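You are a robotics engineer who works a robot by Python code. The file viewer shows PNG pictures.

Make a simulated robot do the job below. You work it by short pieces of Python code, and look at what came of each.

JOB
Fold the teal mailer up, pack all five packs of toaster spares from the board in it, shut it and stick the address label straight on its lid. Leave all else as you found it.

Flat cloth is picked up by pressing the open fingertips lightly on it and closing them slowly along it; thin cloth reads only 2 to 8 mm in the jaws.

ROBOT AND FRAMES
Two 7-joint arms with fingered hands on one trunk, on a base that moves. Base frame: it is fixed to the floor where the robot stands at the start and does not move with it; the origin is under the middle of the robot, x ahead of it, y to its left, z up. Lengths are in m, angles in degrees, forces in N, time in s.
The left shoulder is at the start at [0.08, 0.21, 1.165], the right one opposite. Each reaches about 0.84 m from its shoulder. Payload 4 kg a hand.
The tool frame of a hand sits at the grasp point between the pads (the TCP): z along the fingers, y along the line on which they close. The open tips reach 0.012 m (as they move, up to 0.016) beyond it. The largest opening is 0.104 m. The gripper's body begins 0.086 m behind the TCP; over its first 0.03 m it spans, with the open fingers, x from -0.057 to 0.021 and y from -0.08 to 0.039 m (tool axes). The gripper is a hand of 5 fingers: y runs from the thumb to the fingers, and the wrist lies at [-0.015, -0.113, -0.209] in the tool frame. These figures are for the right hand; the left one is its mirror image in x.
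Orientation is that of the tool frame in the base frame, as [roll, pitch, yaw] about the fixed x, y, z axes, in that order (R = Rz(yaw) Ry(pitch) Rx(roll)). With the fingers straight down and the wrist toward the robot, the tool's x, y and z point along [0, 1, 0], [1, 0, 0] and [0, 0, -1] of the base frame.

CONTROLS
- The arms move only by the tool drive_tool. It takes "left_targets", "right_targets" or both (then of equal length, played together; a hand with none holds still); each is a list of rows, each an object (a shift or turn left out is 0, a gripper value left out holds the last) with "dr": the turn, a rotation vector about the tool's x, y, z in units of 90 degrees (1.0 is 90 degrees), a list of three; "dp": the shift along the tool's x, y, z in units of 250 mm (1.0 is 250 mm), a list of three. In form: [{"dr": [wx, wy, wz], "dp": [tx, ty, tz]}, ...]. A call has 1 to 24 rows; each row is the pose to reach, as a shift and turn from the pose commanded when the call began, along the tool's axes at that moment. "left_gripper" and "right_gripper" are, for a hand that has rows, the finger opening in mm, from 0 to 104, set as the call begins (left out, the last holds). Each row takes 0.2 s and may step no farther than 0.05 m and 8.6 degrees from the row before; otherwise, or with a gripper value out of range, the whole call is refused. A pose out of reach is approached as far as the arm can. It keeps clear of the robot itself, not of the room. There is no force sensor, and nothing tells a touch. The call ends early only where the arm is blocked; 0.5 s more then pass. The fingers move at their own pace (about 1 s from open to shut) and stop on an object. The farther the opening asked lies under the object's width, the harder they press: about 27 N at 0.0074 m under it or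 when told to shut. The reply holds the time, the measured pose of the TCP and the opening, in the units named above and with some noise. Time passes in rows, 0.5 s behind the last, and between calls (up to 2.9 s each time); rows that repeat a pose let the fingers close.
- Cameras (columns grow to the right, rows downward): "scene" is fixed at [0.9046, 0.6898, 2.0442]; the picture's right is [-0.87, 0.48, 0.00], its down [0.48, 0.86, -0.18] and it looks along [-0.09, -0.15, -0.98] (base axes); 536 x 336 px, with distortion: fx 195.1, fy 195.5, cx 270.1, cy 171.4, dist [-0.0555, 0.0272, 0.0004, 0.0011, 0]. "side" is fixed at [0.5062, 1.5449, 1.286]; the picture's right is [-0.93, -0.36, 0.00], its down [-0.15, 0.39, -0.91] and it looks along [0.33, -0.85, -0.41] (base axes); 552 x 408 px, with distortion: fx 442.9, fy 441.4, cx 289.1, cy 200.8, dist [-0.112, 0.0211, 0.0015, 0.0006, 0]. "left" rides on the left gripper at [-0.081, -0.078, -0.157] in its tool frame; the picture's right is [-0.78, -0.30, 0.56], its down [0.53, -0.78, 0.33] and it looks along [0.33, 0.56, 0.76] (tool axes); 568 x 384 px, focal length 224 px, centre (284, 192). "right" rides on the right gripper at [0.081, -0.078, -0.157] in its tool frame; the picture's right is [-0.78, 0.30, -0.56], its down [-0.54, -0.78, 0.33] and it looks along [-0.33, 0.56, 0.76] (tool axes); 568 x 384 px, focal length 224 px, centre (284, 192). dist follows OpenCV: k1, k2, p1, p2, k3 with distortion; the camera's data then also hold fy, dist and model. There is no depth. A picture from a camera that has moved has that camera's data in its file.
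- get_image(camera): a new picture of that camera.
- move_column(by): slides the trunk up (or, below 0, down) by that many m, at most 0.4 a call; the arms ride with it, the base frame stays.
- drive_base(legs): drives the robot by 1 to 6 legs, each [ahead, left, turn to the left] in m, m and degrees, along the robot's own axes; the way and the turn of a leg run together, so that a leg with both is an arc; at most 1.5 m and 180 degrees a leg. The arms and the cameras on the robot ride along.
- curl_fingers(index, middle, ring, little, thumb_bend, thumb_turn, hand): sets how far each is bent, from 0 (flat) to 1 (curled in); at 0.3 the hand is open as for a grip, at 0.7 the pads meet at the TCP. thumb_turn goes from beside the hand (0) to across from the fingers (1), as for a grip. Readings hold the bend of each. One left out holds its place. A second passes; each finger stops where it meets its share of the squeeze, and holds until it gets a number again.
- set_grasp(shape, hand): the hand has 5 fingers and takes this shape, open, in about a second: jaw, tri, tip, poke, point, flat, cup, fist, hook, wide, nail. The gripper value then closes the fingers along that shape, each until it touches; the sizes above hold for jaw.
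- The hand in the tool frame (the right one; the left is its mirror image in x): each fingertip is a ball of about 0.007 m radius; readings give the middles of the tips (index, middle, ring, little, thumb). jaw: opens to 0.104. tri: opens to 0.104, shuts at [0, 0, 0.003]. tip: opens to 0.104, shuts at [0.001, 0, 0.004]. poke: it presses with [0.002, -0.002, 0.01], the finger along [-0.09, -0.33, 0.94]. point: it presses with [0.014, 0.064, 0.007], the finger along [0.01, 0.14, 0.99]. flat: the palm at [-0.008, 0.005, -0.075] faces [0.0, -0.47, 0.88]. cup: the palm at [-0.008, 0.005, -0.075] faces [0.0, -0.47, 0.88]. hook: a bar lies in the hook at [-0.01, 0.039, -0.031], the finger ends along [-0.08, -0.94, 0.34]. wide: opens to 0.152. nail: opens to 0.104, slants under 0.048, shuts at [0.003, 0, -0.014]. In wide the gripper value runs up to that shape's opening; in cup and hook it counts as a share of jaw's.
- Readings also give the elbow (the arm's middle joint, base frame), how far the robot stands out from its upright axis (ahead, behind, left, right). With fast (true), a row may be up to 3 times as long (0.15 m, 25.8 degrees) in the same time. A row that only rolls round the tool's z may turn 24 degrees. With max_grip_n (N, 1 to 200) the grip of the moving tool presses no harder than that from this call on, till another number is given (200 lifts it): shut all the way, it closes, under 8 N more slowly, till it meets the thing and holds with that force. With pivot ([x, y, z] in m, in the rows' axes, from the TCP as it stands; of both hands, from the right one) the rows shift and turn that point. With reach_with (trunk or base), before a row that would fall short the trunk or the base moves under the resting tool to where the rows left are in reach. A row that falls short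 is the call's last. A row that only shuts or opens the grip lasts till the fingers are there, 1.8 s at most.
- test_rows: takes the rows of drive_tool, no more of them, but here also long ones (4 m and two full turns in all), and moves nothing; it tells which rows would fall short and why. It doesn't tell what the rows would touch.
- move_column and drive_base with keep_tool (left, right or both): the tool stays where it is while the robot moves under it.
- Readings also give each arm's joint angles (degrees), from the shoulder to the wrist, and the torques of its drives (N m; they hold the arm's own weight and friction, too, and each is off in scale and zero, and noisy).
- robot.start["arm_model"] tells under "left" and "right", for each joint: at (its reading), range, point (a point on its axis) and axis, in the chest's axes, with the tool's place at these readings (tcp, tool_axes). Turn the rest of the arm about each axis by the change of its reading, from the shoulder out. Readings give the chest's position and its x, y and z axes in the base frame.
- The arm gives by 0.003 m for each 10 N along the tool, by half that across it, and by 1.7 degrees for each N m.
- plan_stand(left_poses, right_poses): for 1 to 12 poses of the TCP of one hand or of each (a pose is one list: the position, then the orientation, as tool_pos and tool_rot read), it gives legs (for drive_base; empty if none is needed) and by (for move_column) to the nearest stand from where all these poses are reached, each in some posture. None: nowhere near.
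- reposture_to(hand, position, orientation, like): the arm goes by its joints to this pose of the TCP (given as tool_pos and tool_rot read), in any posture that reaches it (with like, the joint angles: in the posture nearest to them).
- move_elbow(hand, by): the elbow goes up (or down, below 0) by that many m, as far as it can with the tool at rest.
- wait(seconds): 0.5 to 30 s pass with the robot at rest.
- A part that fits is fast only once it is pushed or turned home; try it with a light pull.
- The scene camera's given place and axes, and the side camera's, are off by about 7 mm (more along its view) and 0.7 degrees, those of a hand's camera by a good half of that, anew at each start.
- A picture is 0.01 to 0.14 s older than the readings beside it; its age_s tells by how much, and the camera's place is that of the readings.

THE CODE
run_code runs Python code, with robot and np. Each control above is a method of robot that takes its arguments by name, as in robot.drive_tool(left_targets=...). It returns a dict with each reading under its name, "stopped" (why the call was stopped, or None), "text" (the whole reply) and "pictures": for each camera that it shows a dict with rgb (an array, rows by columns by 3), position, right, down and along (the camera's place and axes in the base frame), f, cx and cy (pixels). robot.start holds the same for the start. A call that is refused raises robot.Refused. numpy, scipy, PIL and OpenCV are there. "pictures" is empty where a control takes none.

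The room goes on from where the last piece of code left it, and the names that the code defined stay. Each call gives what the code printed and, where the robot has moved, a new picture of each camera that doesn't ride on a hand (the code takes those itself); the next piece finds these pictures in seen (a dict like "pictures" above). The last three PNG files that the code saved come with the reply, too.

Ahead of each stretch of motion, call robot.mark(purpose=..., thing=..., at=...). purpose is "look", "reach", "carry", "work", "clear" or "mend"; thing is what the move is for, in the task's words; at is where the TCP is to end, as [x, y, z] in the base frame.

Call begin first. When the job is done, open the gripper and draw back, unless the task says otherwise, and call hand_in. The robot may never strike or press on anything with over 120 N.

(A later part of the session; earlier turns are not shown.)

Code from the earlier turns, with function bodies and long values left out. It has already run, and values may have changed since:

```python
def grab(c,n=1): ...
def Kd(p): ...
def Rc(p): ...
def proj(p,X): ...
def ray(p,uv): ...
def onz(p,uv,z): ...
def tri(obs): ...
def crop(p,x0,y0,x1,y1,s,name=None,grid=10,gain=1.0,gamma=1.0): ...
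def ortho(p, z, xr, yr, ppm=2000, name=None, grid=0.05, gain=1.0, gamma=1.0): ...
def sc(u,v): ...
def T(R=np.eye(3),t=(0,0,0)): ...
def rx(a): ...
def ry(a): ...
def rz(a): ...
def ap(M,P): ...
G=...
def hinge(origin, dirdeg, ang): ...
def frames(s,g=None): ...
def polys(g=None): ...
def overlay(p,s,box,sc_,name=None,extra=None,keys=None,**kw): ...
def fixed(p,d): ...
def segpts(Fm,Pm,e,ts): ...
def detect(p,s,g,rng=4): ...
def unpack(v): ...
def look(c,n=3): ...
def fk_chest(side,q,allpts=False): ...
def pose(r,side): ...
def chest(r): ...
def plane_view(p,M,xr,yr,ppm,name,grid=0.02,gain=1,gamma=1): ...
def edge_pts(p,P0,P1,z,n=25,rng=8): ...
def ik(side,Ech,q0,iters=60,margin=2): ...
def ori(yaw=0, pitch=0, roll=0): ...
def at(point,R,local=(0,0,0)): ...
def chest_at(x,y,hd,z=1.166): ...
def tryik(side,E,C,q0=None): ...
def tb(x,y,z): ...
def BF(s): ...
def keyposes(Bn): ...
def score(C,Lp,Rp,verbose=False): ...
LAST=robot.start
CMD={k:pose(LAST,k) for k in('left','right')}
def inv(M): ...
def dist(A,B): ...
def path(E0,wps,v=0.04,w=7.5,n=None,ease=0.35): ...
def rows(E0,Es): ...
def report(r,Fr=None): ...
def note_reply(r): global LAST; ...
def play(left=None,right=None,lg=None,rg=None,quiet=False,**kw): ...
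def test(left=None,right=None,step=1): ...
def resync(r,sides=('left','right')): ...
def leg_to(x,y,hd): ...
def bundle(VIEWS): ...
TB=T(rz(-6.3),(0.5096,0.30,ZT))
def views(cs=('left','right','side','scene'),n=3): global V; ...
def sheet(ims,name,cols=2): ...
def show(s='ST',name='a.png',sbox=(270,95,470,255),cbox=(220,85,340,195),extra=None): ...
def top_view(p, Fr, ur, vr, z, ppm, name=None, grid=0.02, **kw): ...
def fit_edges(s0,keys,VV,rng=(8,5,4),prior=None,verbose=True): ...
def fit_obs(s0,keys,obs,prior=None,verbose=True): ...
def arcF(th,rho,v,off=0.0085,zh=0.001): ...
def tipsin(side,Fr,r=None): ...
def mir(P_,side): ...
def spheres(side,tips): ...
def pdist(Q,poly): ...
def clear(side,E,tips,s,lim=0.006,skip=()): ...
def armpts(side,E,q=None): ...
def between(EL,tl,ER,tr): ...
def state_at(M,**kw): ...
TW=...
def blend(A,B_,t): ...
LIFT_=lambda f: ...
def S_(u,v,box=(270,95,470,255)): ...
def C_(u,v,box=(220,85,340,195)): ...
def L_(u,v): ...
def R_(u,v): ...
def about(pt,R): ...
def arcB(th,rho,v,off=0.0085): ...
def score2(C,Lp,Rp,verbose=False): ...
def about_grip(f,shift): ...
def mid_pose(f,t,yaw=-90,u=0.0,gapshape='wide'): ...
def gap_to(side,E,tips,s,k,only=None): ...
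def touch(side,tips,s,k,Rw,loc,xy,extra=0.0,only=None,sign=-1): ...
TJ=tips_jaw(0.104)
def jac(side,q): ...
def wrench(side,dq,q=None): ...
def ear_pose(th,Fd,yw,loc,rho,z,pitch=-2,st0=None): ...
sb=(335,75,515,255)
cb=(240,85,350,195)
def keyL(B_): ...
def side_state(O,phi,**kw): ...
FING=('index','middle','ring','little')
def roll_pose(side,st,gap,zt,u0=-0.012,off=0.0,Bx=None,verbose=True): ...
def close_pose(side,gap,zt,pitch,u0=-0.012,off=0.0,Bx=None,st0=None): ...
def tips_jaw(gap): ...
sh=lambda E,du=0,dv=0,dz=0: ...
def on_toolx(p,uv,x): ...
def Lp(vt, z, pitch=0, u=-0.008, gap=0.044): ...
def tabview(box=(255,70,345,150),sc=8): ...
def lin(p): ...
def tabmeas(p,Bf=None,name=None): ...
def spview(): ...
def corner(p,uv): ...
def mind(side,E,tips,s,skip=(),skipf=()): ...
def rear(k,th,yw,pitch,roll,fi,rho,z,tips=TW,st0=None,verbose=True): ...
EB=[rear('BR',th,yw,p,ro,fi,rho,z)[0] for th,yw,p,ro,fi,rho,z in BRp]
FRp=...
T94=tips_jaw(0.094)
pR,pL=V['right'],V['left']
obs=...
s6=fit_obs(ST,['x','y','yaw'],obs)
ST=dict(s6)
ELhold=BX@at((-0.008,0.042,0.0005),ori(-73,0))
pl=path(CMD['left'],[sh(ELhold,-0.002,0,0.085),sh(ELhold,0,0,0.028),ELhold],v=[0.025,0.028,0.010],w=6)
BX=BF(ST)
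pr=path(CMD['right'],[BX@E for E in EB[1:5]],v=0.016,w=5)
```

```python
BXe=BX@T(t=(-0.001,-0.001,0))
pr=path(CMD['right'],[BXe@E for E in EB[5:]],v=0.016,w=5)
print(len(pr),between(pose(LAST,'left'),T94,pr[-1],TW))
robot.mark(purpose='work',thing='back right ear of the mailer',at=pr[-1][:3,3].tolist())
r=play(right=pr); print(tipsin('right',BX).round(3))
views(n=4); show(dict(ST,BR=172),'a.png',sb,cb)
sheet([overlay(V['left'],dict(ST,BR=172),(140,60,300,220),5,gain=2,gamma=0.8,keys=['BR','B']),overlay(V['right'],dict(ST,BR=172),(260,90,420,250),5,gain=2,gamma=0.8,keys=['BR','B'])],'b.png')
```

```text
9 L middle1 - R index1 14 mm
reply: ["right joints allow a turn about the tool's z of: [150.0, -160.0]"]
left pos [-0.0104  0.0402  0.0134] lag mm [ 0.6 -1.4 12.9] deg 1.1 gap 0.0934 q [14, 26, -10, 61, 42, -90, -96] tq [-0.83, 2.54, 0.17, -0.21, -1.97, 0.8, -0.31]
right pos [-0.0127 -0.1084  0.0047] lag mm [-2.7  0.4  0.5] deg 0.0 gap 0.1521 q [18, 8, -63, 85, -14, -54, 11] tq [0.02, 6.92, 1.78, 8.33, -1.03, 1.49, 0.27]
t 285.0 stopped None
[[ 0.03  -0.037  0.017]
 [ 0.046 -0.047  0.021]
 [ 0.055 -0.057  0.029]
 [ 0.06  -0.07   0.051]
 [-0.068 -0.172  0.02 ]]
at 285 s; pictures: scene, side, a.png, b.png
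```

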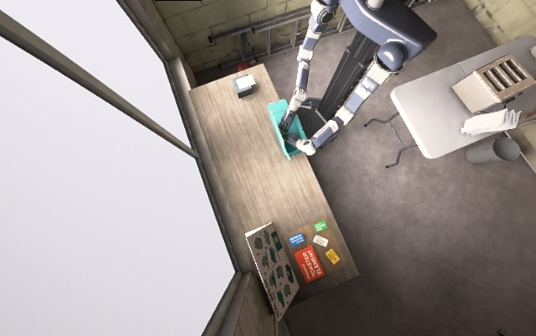

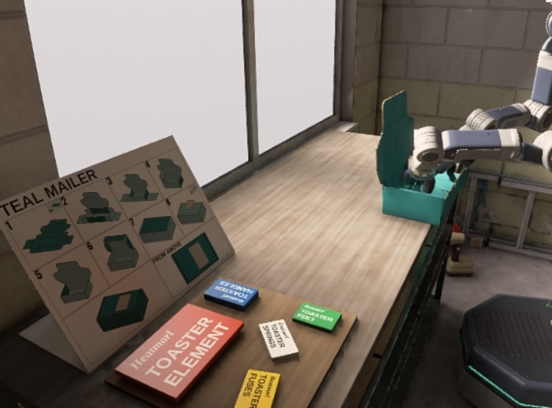

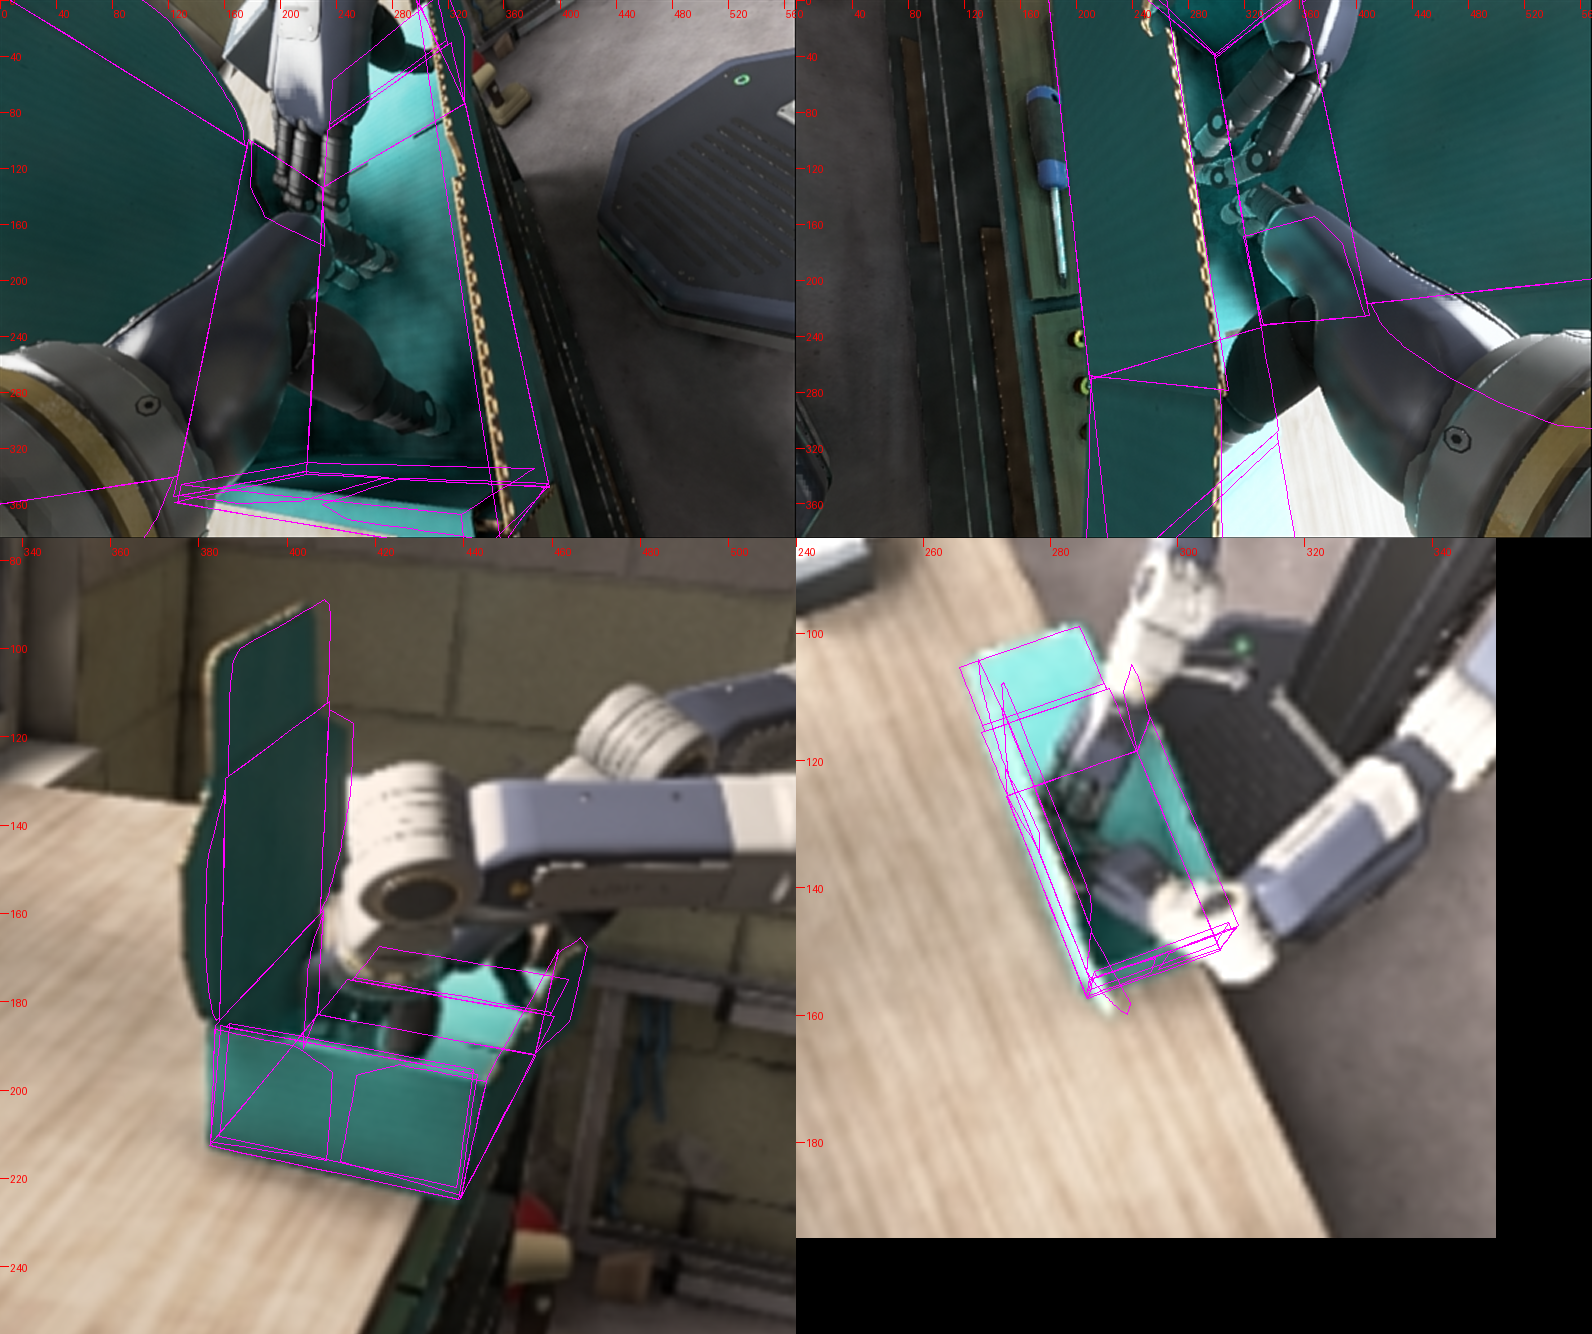

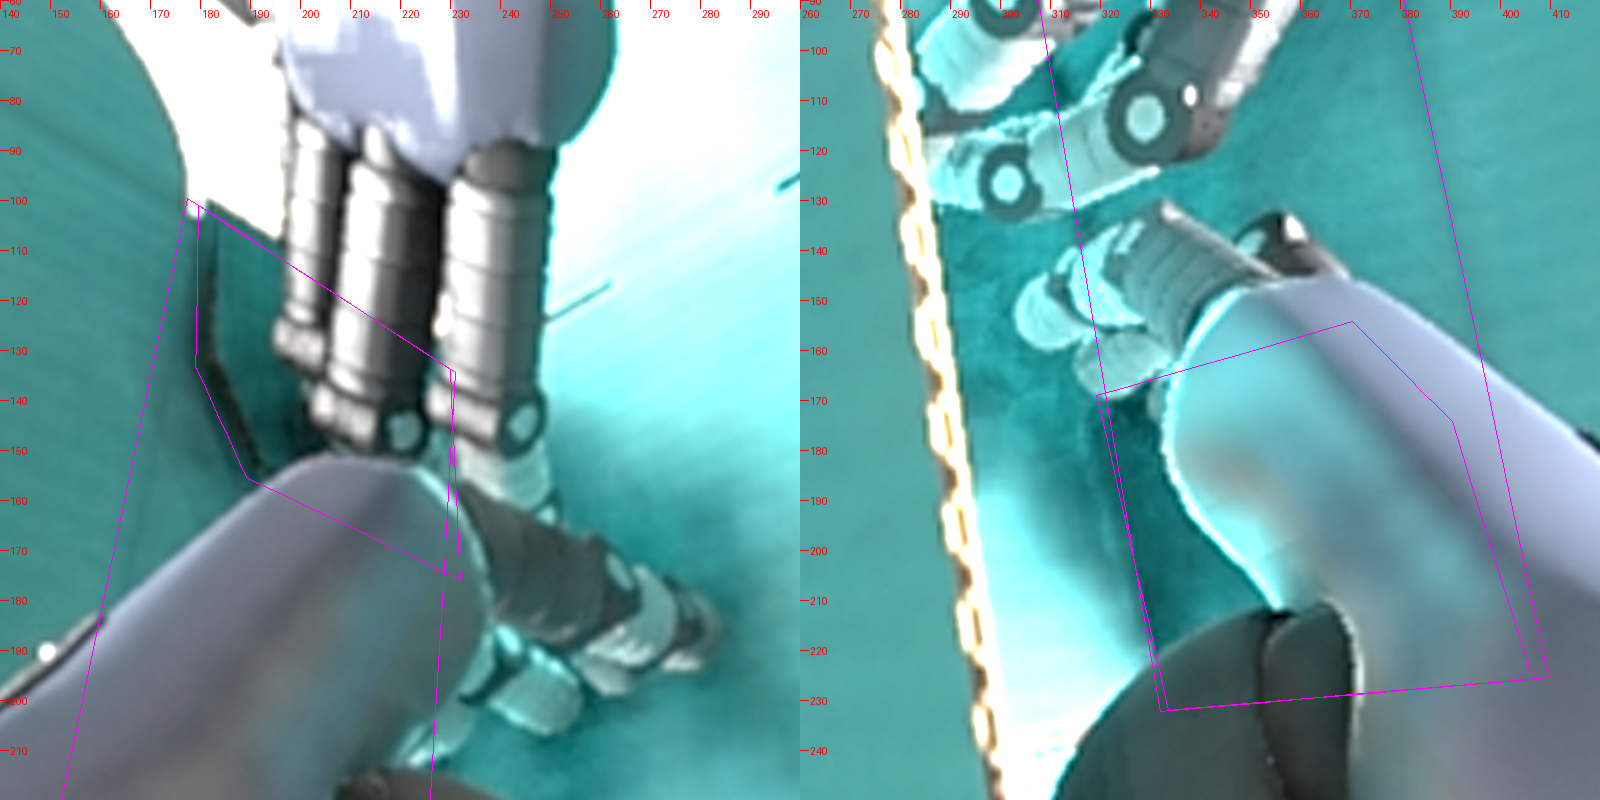

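```python
Z0=dict(ST,x=0,y=0,z=0,yaw=0,B=86,F=87)
EF=[rear('FR',th,yw,p,ro,fi,rho,z,st0=dict(Z0,BR=86),verbose=False)[0] for th,yw,p,ro,fi,rho,z in FRp]
BXe=BX@T(t=(-0.001,-0.001,0))
Ef0=sh(BXe@EF[0],-0.010,0,0.002)
w=[BXe@at((0.034,-0.078,0.033),ori(62,0,-9),TW[2]),BXe@at((0.015,-0.115,0.062),ori(66,0,-4),TW[2]),BXe@at((-0.03,-0.16,0.102),ori(50,0),TW[2]),BXe@at((-0.10,-0.182,0.092),ori(24,0),TW[2]),Ef0]
pr=path(CMD['right'],w,v=[0.018,0.025,0.035,0.035,0.03],w=7.5)
for b in pr: print(ap(inv(BX)@b,TW)[[0,2,4]].round(3).tolist(),clear('right',b,TW,dict(ST,BR=88),lim=0.012,skip=('base','OR')))
test(right=pr)
```

```text
[[0.023, -0.046, 0.017], [0.051, -0.064, 0.026], [-0.067, -0.183, 0.019]] BR/little1:9 table/indexT:10 FR/thumb:11 FR/thumbT:11
[[0.013, -0.055, 0.022], [0.041, -0.072, 0.029], [-0.069, -0.198, 0.024]] BR/little1:4 FR/thumb:11 BR/little2:12
[[0.002, -0.067, 0.029], [0.031, -0.082, 0.035], [-0.071, -0.215, 0.03]] BR/little1:0 BR/little2:0
[[-0.006, -0.086, 0.041], [0.025, -0.1, 0.046], [-0.074, -0.235, 0.042]] BR/little2:-7 BR/littleT:-1 BR/ring2:6 BR/ring1:9
[[-0.016, -0.102, 0.058], [0.015, -0.116, 0.061], [-0.079, -0.254, 0.059]] BR/ring2:-4 BR/ringT:-2 BR/littleT:1 BR/middle2:7 BR/middleT:7 BR/little2:9
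[[-0.03, -0.12, 0.081], [-0.001, -0.137, 0.083], [-0.111, -0.263, 0.081]] 
[[-0.053, -0.137, 0.1], [-0.026, -0.158, 0.101], [-0.151, -0.268, 0.101]] 
[[-0.073, -0.146, 0.101], [-0.049, -0.17, 0.101], [-0.188, -0.263, 0.101]] 
[[-0.096, -0.15, 0.098], [-0.076, -0.177, 0.099], [-0.226, -0.25, 0.099]] 
[[-0.112, -0.151, 0.095], [-0.095, -0.181, 0.095], [-0.253, -0.235, 0.095]] 
[[-0.115, -0.152, 0.089], [-0.102, -0.183, 0.09], [-0.265, -0.22, 0.09]] 
[[-0.115, -0.15, 0.071], [-0.104, -0.181, 0.072], [-0.269, -0.209, 0.071]] FR/ringT:5
[[-0.115, -0.148, 0.045], [-0.105, -0.18, 0.046], [-0.271, -0.199, 0.045]] FR/ringT:8 FR/littleT:10 FR/ring2:10
[[-0.115, -0.146, 0.02], [-0.106, -0.179, 0.021], [-0.273, -0.19, 0.02]] FR/ringT:10
right every row is in reach
right fingertips at the last pose, as now bent (base frame): [[0.433, 0.222, 0.782], [0.436, 0.204, 0.78], [0.437, 0.188, 0.784], [0.432, 0.169, 0.803], [0.268, 0.198, 0.782]]
at 285 s; pictures: scene, side
```

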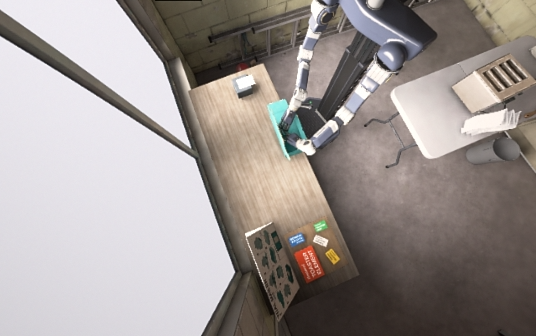

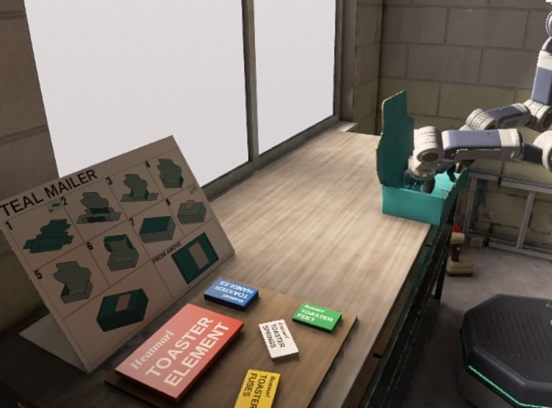

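```python
Ef0=sh(BXe@EF[0],-0.013,0,0.002); w[3]=sh(w[3],-0.008,0,0); w[4]=Ef0
pr=path(CMD['right'],w,v=[0.018,0.025,0.035,0.035,0.03],w=7.5)
robot.mark(purpose='reach',thing='front right ear of the mailer',at=Ef0[:3,3].tolist())
r=play(right=pr); print(tipsin('right',BX).round(3))
views(n=4)
s7=fit_edges(dict(ST,BR=86,B=86.5),['x','y','yaw','B','BR','FR'],[V['left'],V['right'],V['side'],V['scene']],rng=(6,4,3))
show(s7,'a.png',sb,cb)
overlay(V['left'],s7,(150,0,360,180),6,'b.png',gain=1.5,gamma=0.8)
```

```text
reply: ["right joints allow a turn about the tool's z of: [0.0, -180.0]"]
left pos [-0.0093  0.0408  0.011 ] lag mm [ 1.7 -0.7 10.5] deg 1.2 gap 0.0946 q [14, 26, -10, 61, 42, -90, -96] tq [-0.58, 2.26, -0.17, -0.6, -1.75, 0.53, -0.39]
right pos [-0.1953 -0.1693  0.0049] lag mm [-0.   2.2 -1.1] deg 0.2 gap 0.1521 q [18, -42, -50, 102, -61, -47, 51] tq [-0.46, -4.3, -1.85, 7.04, -0.64, 0.93, 0.21]
t 289.3 stopped None
[[-0.117 -0.143  0.02 ]
 [-0.111 -0.16   0.018]
 [-0.108 -0.176  0.023]
 [-0.109 -0.195  0.042]
 [-0.277 -0.189  0.02 ]]
[10, 3, 6, 24] x 0.5657(0.002) y 0.3474(0.0004) yaw -8.604(0.3) B 85.47(0.5) BR 86(1e+01) FR -7.56(5)
at 289 s; pictures: scene, side, a.png, b.png
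```

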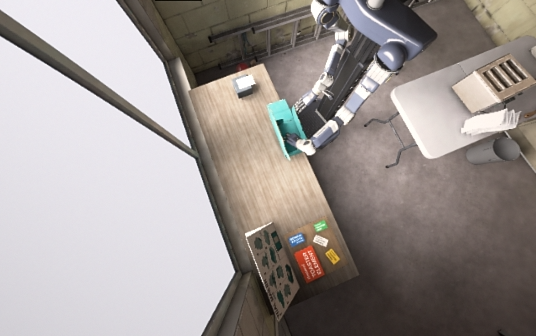

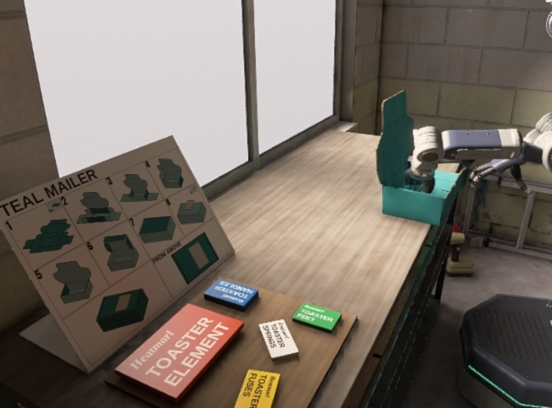

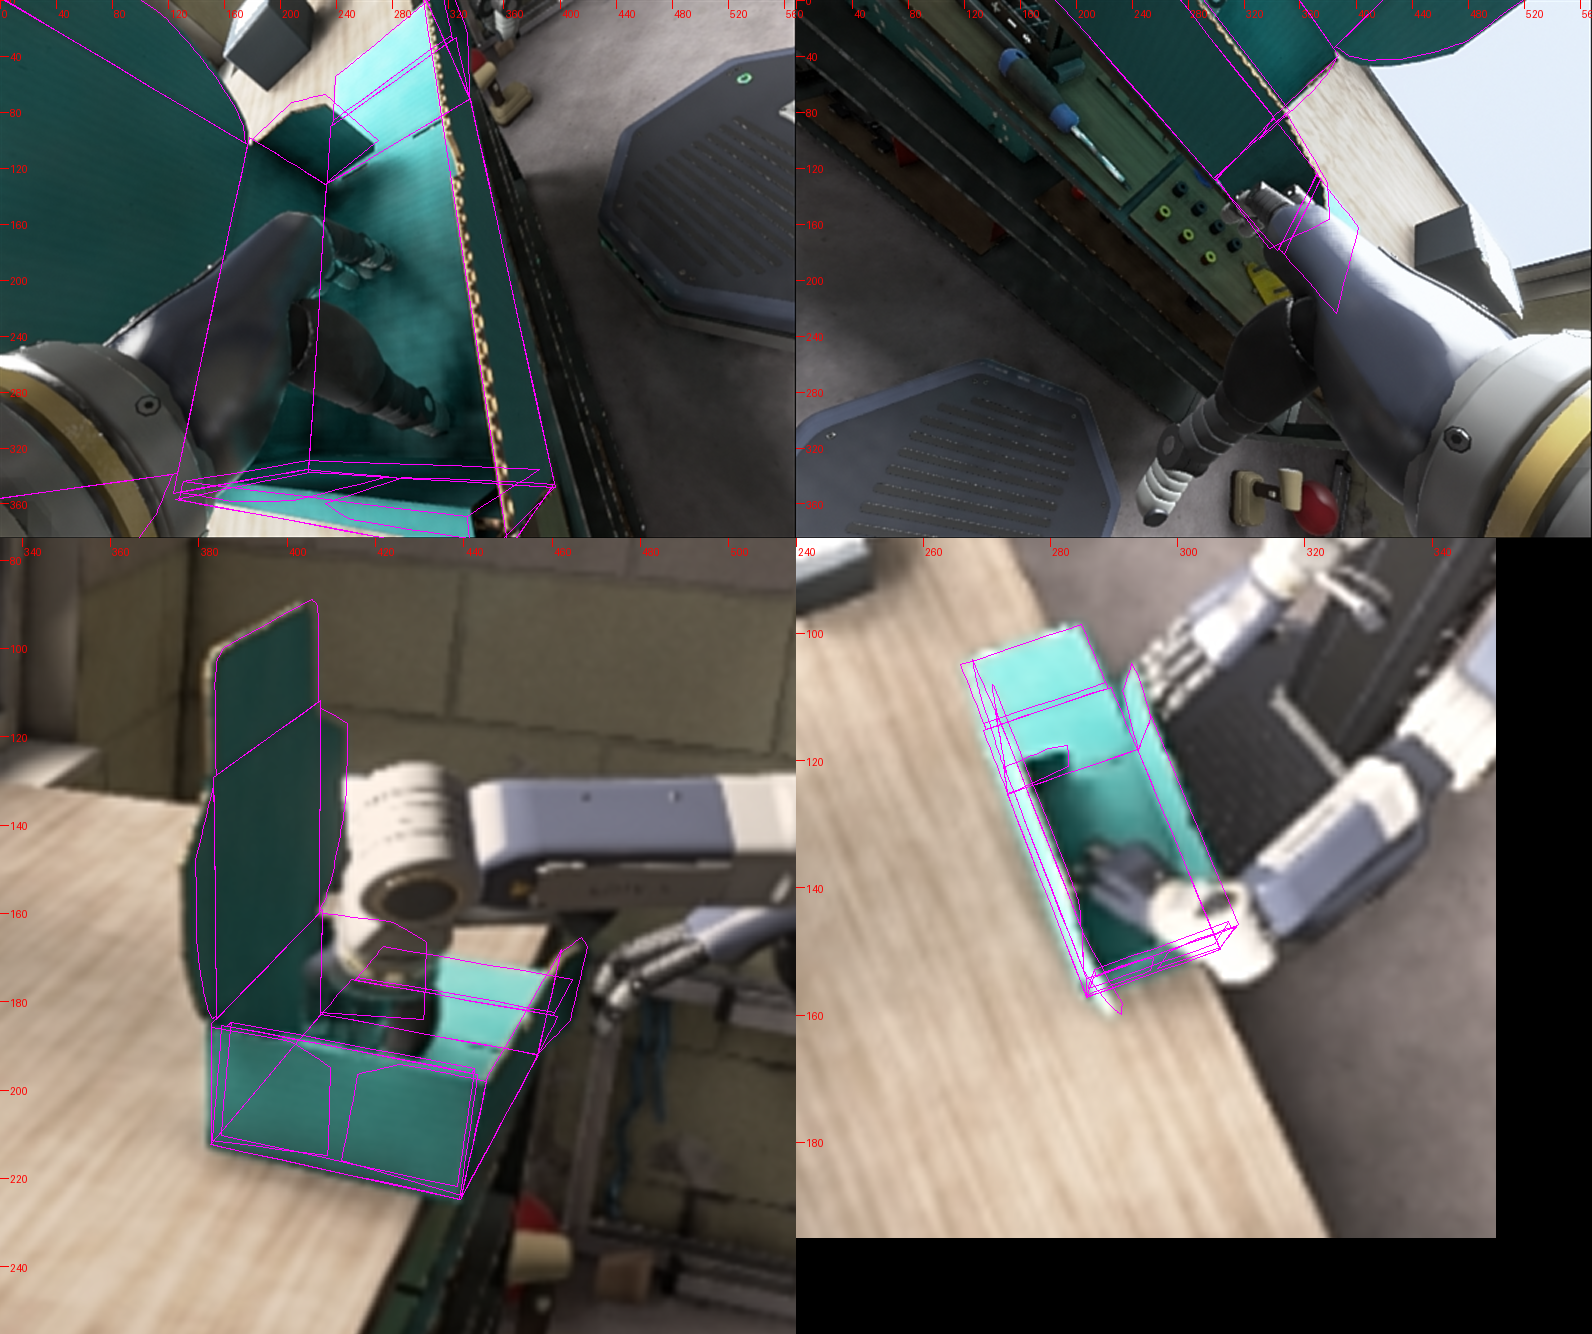

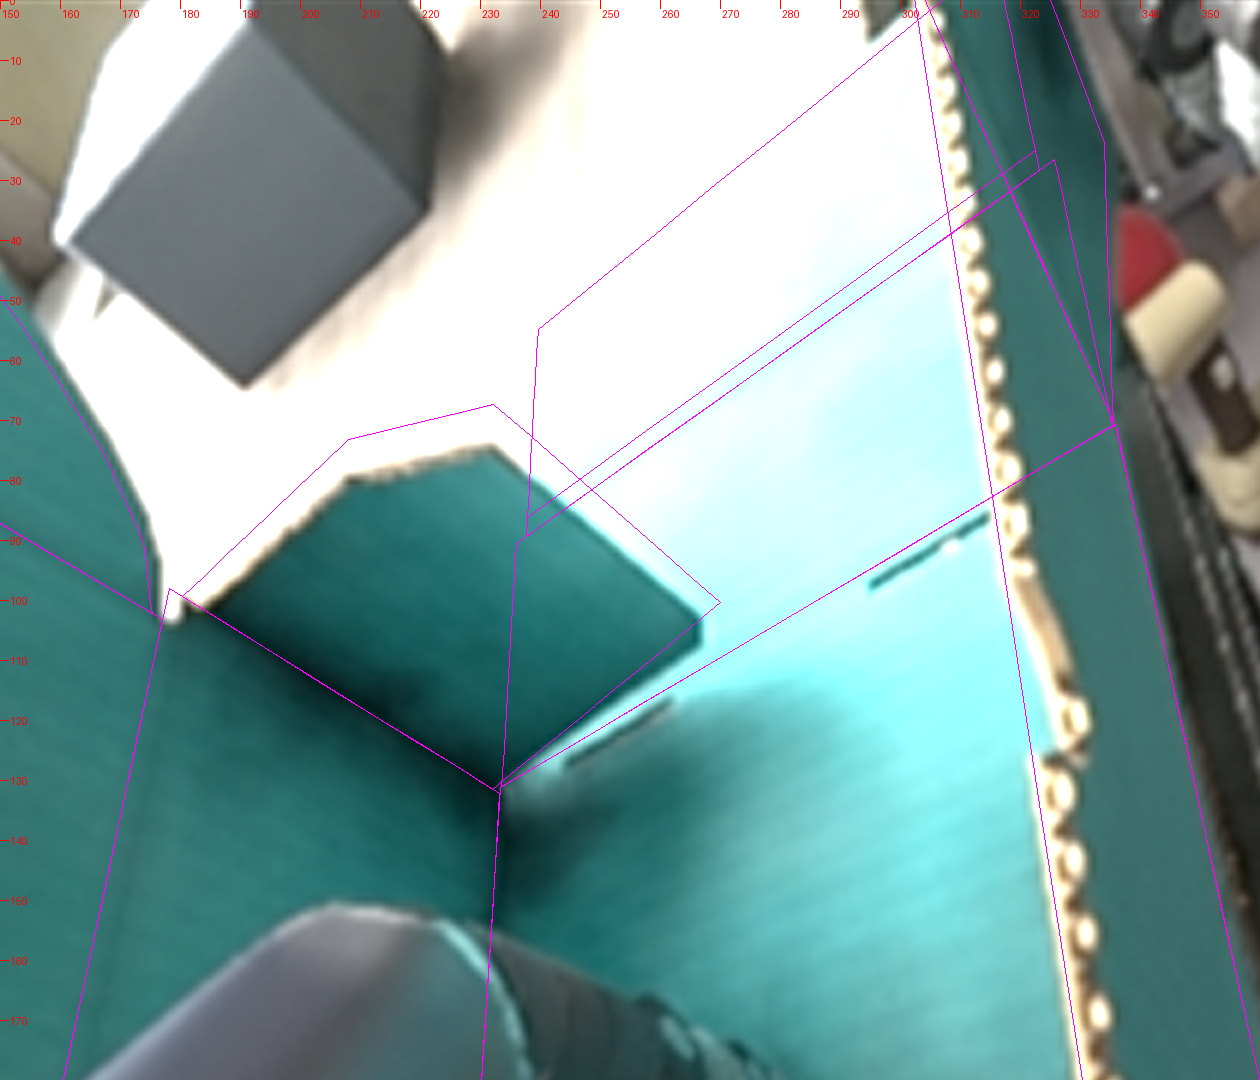

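```python
pr=path(CMD['right'],[BXe@E for E in EF[0:4]],v=0.02,w=6.5)
print(len(pr))
robot.mark(purpose='work',thing='front right ear of the mailer',at=pr[-1][:3,3].tolist())
r=play(right=pr); print(tipsin('right',BX).round(3))
views(n=4); show(dict(s7,BR=92,FR=70),'a.png',sb,cb)
```

```text
12
reply: ["right joints allow a turn about the tool's z of: [140.0, -90.0]"]
left pos [-0.0092  0.0405  0.0109] lag mm [ 1.7 -1.  10.4] deg 1.1 gap 0.0932 q [14, 26, -10, 61, 42, -90, -96] tq [-0.74, 2.61, -0.06, -0.34, -1.68, 0.72, -0.35]
right pos [-0.0743 -0.2201  0.005 ] lag mm [-0.3  1.6  0.7] deg 0.6 gap 0.152 q [-26, -12, 16, 99, 35, -66, -60] tq [-0.24, 3.37, -0.31, 7.71, 0.93, 0.75, 0.2]
t 292.2 stopped None
[[-0.064 -0.139  0.021]
 [-0.045 -0.14   0.019]
 [-0.031 -0.145  0.024]
 [-0.014 -0.154  0.042]
 [-0.092 -0.303  0.02 ]]
at 292 s; pictures: scene, side, a.png
```

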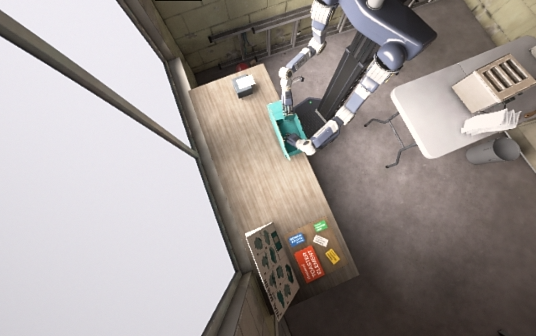

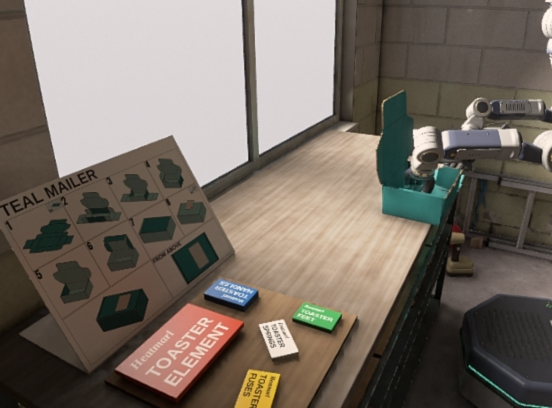

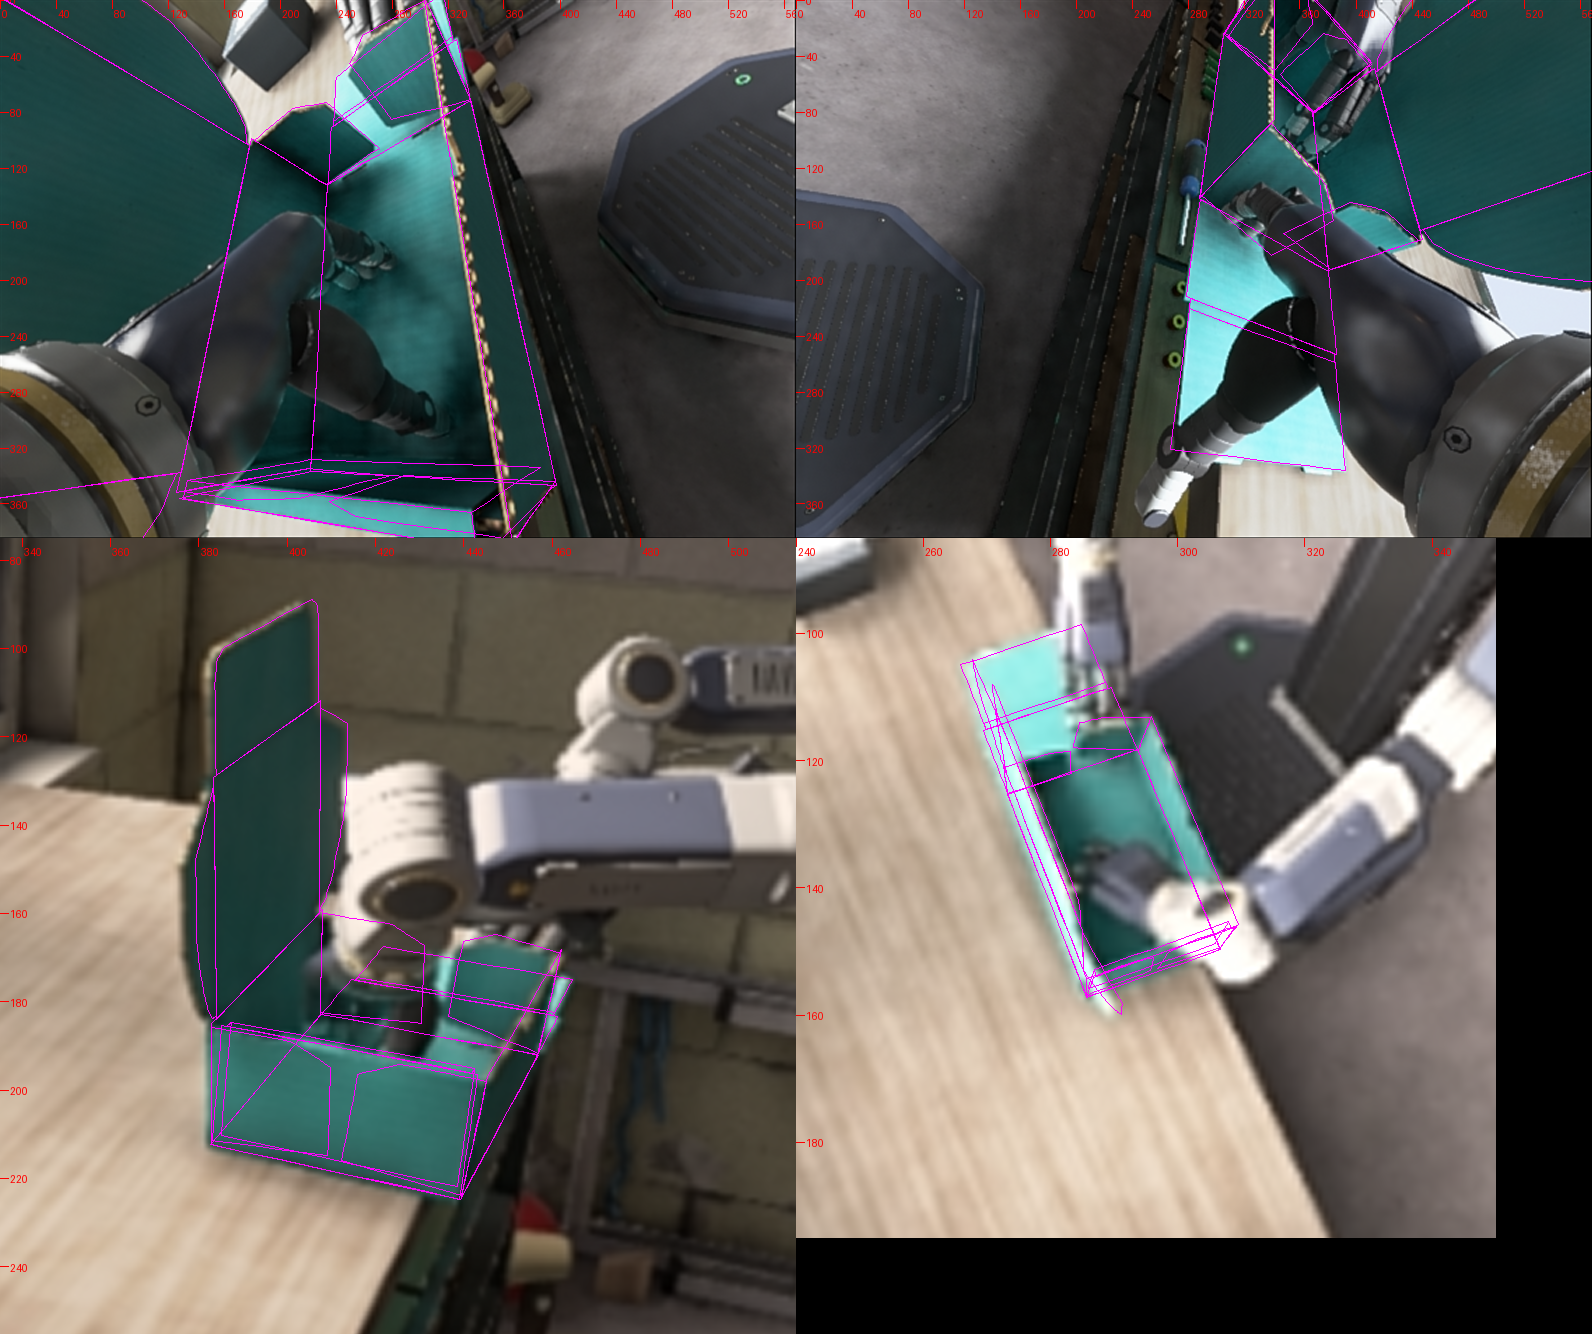

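```python
EFe=rear('FR',168,109,0,6,0,0.06,0.021,st0=dict(Z0,BR=90))[0]
pr=path(CMD['right'],[BXe@E for E in EF[4:8]+[EFe]],v=0.016,w=5.5)
print(len(pr))
robot.mark(purpose='work',thing='front right ear of the mailer',at=pr[-1][:3,3].tolist())
r=play(right=pr); print(tipsin('right',BX).round(3))
views(n=4); show(dict(s7,BR=92,FR=168),'a.png',sb,cb)
sheet([overlay(V['left'],dict(s7,BR=92,FR=168),(200,0,360,160),5,gain=1.3,gamma=0.8,keys=['FR','F','BR']),overlay(V['right'],dict(s7,BR=92,FR=168),(180,110,340,270),5,gain=1.3,gamma=0.8,keys=['FR','F','BR'])],'b.png')
```

```text
FR  168 yaw  109 p   0 r   6 indexT [0.06 0.02] high index2 10 | BR/palm 4 idx [-0.057 -0.063  0.021] ring [-0.025 -0.052  0.019] th [ 0.001 -0.217  0.022]
10
reply: ["right joints allow a turn about the tool's z of: [240.0, -110.0]"]
left pos [-0.009   0.0407  0.0109] lag mm [ 1.9 -0.9 10.4] deg 1.1 gap 0.0932 q [14, 26, -10, 61, 42, -90, -96] tq [-0.52, 2.42, 0.54, -0.23, -1.86, 0.79, -0.4]
right pos [-0.0276 -0.1377  0.0086] lag mm [-0.2  1.6  1.3] deg 0.2 gap 0.1513 q [-25, 20, 18, 68, 31, -89, -83] tq [-0.69, 9.17, -0.11, 7.23, 1.18, -0.23, 0.15]
t 294.7 stopped None
[[-0.059 -0.059  0.023]
 [-0.043 -0.054  0.02 ]
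 [-0.027 -0.05   0.023]
 [-0.007 -0.048  0.04 ]
 [ 0.001 -0.217  0.024]]
at 295 s; pictures: scene, side, a.png, b.png
```

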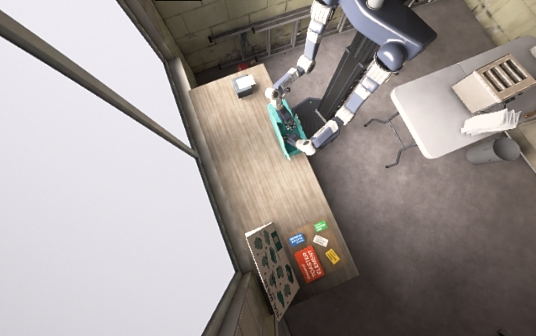

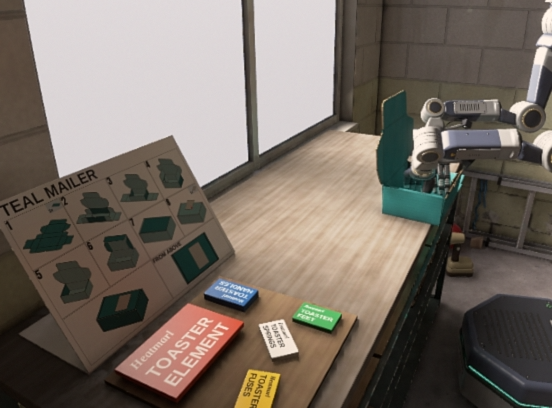

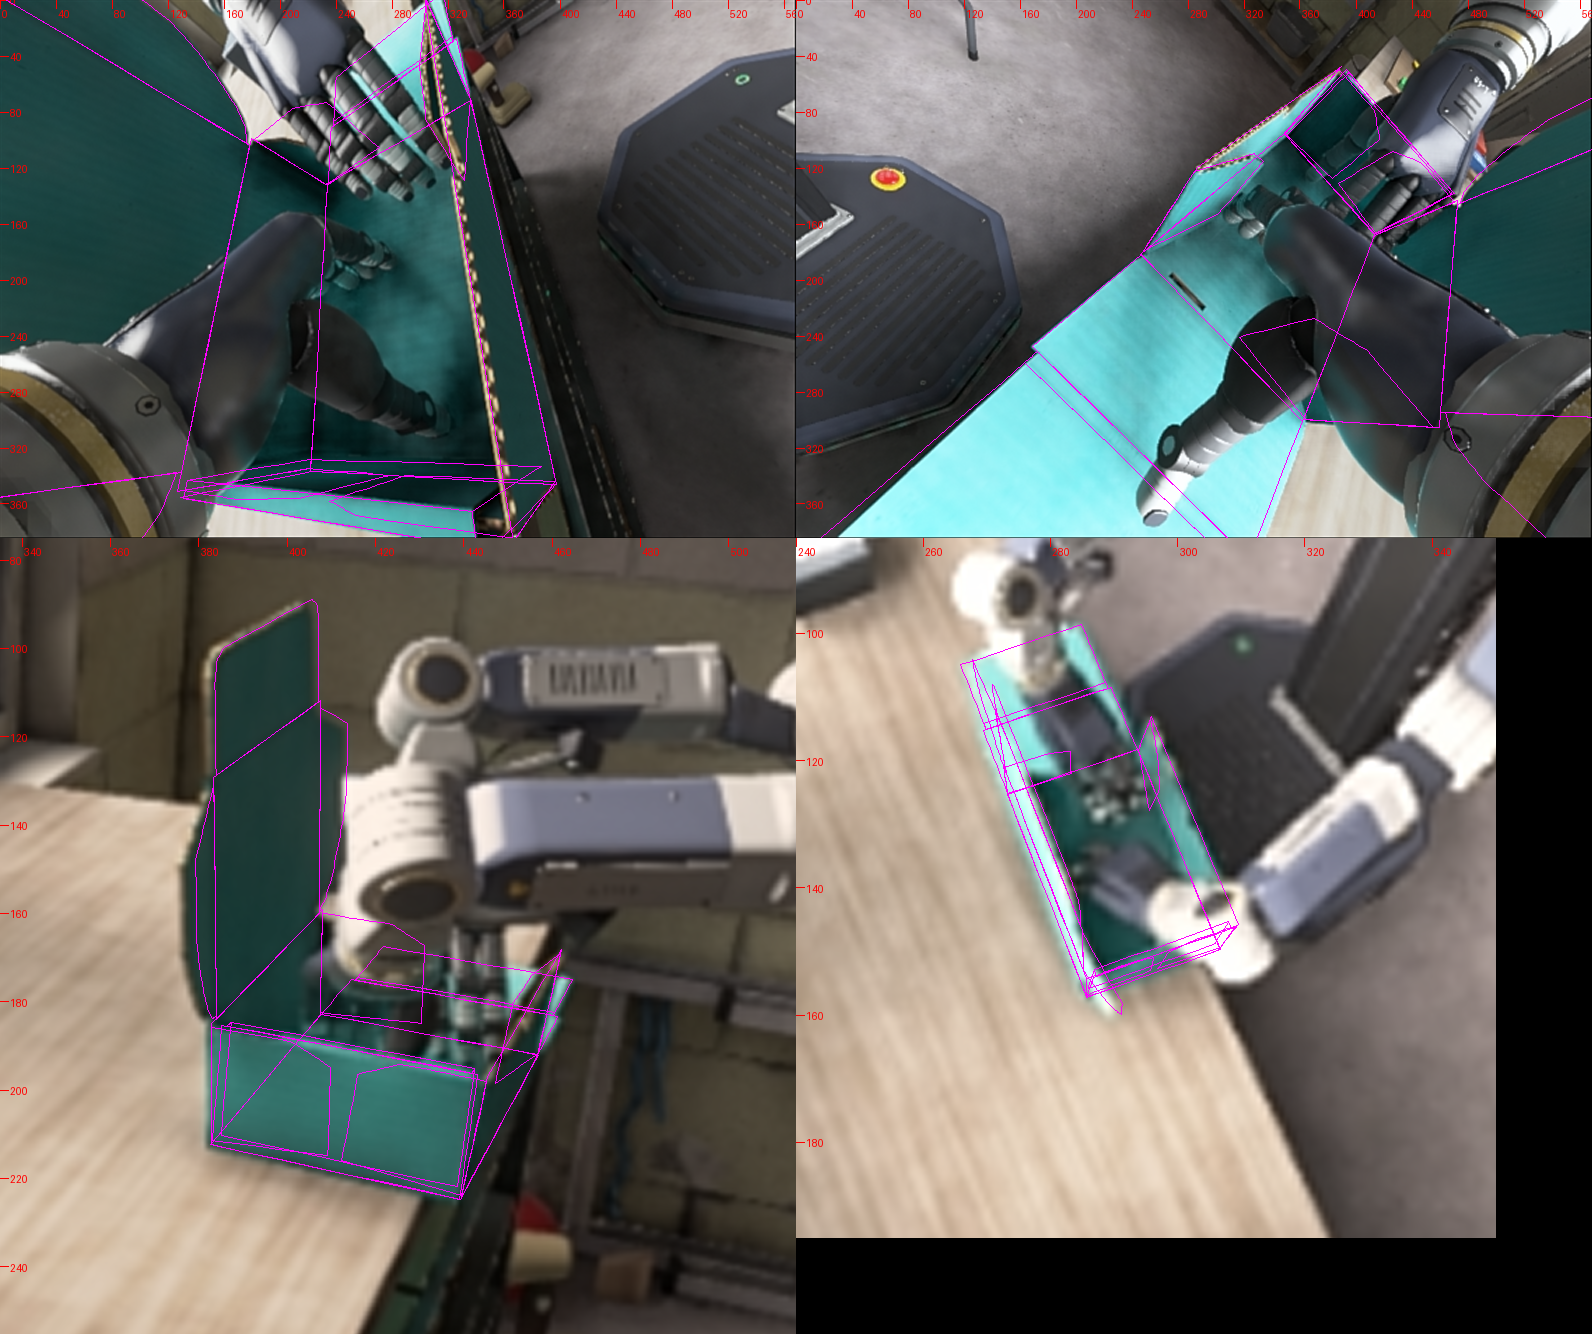

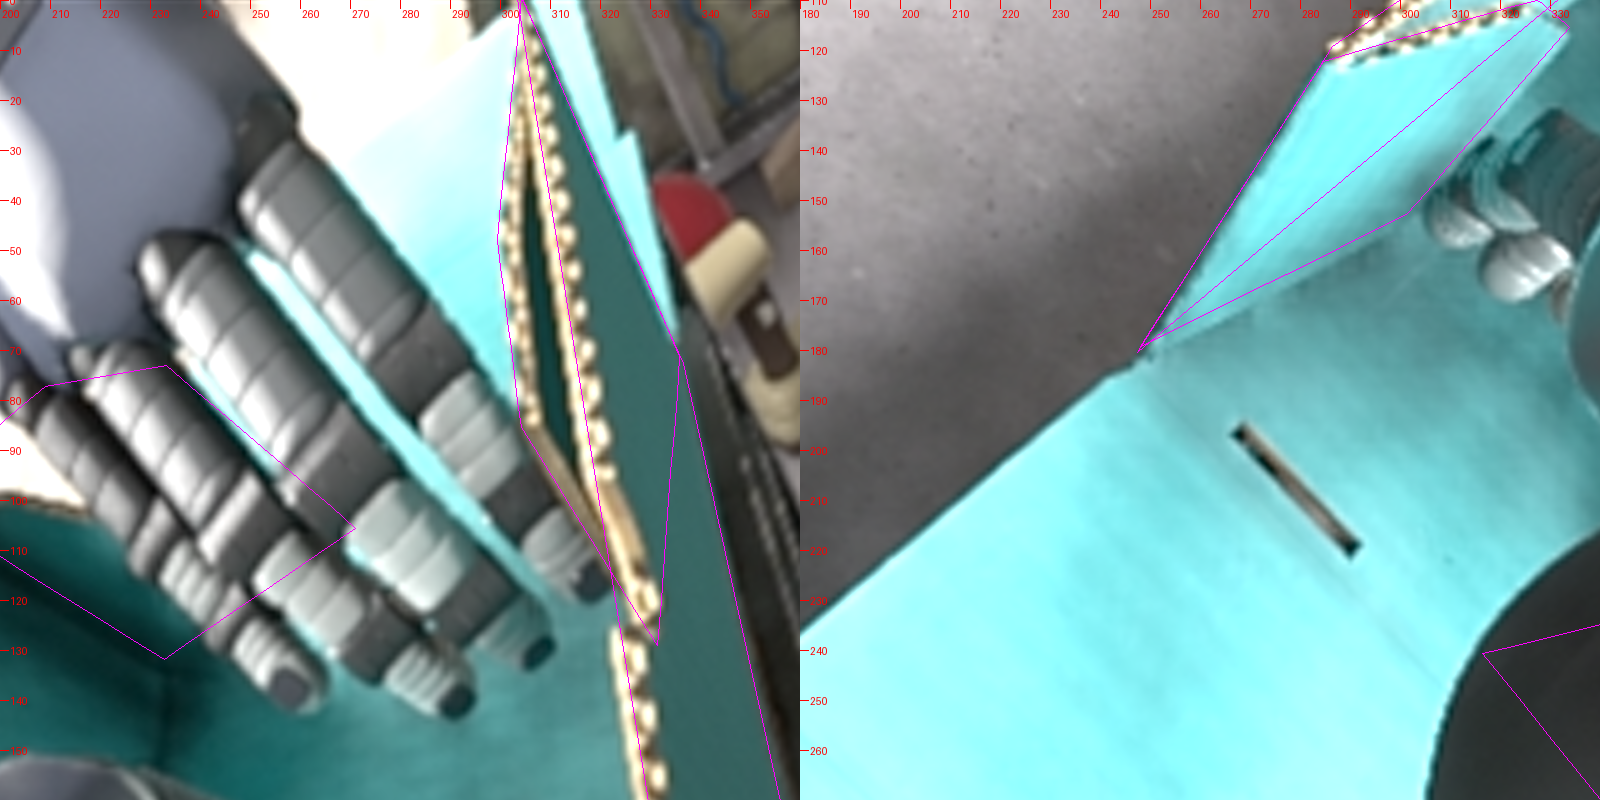

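```python
ST=dict(s7,BR=92,FR=89,F=86,B=86); BX=BF(ST); RB=BX[:3,:3]; print(ap(inv(TB),BX[:3,3]),ST['yaw']+6.3)
def tips_any(g):
    if g<=0.104: return tips_jaw(g)
    t=(g-0.104)/0.048; P_=TJ*(1-t)+TW*t; P_[:,2]+=0.002*4*t*(1-t); return P_
def rs(O,phi,**kw): return dict(ST,OR=O,SR=phi/2,IR=phi/2,**kw)
def rlift(O,phi,yw,p,ro,x,u,gap=0.152,fi=2,verbose=True):
    st=rs(O,phi); tips=tips_any(gap)
    E,n,c=touch('right',tips,st,'IR',RB@ori(yw,p,ro),tips[fi],(x,u))
    C,Rr,N=spheres('right',tips); q=ap(inv(frames(st)['IR'])@E,C); lead={f:round(float((-q[:,2]-Rr-0.001)[[m.startswith(f) for m in N]].min()*1000)) for f in FING}
    if verbose: print('O %d phi %d'%(O,phi),n,c[:2].round(3),list(lead.values()),'tip',ap(inv(BX)@E,tips[fi])[0].round(3),'th',ap(inv(BX)@E,tips[4])[0].round(3),clear('right',E,tips,st,lim=0.012,skip=('IR',)),np.round(armpts('right',E)[0]))
    return E
print(ap(inv(BX)@frames(ST)['IR'],(0,0.05,0)))
for yw in (84,76,68):
  for ro in (0,-10):
    rlift(0,0,yw,33,ro,0.028,-0.063)
    rlift(12,6,yw,33,ro,0.028,-0.063)
```

```text
[[0.0506 0.0532 0.    ]] -2.3035032112759017
[[ 0.05   -0.2087  0.0015]]
O 0 phi 0 ring1 [ 0.065 -0.067] [3, -7, 0, 3] tip [-0.063 -0.237 -0.034] th [-0.107 -0.371 -0.124] table/littleT:0 table/little2:1 table/little1:4 table/palm:6 [ -11.   -6.   42.   55.   72.  -86. -131.]
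O 12 phi 6 ring1 [ 0.071 -0.067] [3, -9, 0, 10] tip [-0.063 -0.24   0.007] th [-0.107 -0.375 -0.083] table/littleT:12 [ -12.  -12.   38.   67.   77.  -86. -122.]
O 0 phi 0 ring1 [ 0.065 -0.071] [10, -4, 0, 0] tip [-0.063 -0.237 -0.034] th [-0.091 -0.372 -0.127] table/littleT:2 table/little2:4 table/little1:8 table/palm:11 [ -12.   -8.   41.   55.   77.  -82. -141.]
O 12 phi 6 ring1 [ 0.071 -0.071] [9, -6, 0, 7] tip [-0.063 -0.24   0.007] th [-0.091 -0.376 -0.087]  [ -12.  -14.   37.   68.   81.  -82. -133.]
O 0 phi 0 ring1 [ 0.064 -0.072] [3, -7, 0, 3] tip [-0.063 -0.237 -0.034] th [-0.125 -0.363 -0.124] table/littleT:3 table/little2:5 table/little1:12 [ -13.  -15.   34.   60.   88.  -74. -130.]
O 12 phi 6 ring1 [ 0.07  -0.072] [1, -9, 0, 11] tip [-0.063 -0.241  0.007] th [-0.125 -0.367 -0.083]  [ -13.  -20.   31.   72.   89.  -74. -122.]
O 0 phi 0 ring1 [ 0.063 -0.076] [9, -5, -1, -1] tip [-0.063 -0.237 -0.033] th [-0.11  -0.367 -0.127] table/littleT:5 table/little2:7 [ -13.  -16.   32.   60.   92.  -70. -141.]
O 12 phi 6 ring1 [ 0.069 -0.076] [6, -7, -1, 7] tip [-0.063 -0.24   0.007] th [-0.11  -0.371 -0.086]  [ -13.  -21.   30.   72.   93.  -70. -133.]
O 0 phi 0 ring1 [ 0.063 -0.077] [2, -8, -1, 2] tip [-0.063 -0.237 -0.033] th [-0.142 -0.354 -0.123] table/littleT:6 table/little2:9 [ -12.  -21.   25.   64.  100.  -63. -131.]
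O 12 phi 6 ring1 [ 0.069 -0.077] [-1, -11, -1, 11] tip [-0.063 -0.24   0.007] th [-0.142 -0.357 -0.083]  [ -11.  -26.   24.   75.   98.  -62. -123.]
O 0 phi 0 ring1 [ 0.061 -0.081] [5, -9, -5, -5] tip [-0.063 -0.237 -0.029] th [-0.127 -0.36  -0.123] table/littleT:8 table/little2:11 [ -11.  -22.   22.   65.  104.  -60. -143.]
O 12 phi 6 ring1 [ 0.067 -0.081] [1, -12, -5, 4] tip [-0.063 -0.239  0.01 ] th [-0.127 -0.362 -0.083]  [ -10.  -28.   21.   76.  102.  -58. -135.]
at 295 s; pictures: none, as the robot has not moved
```

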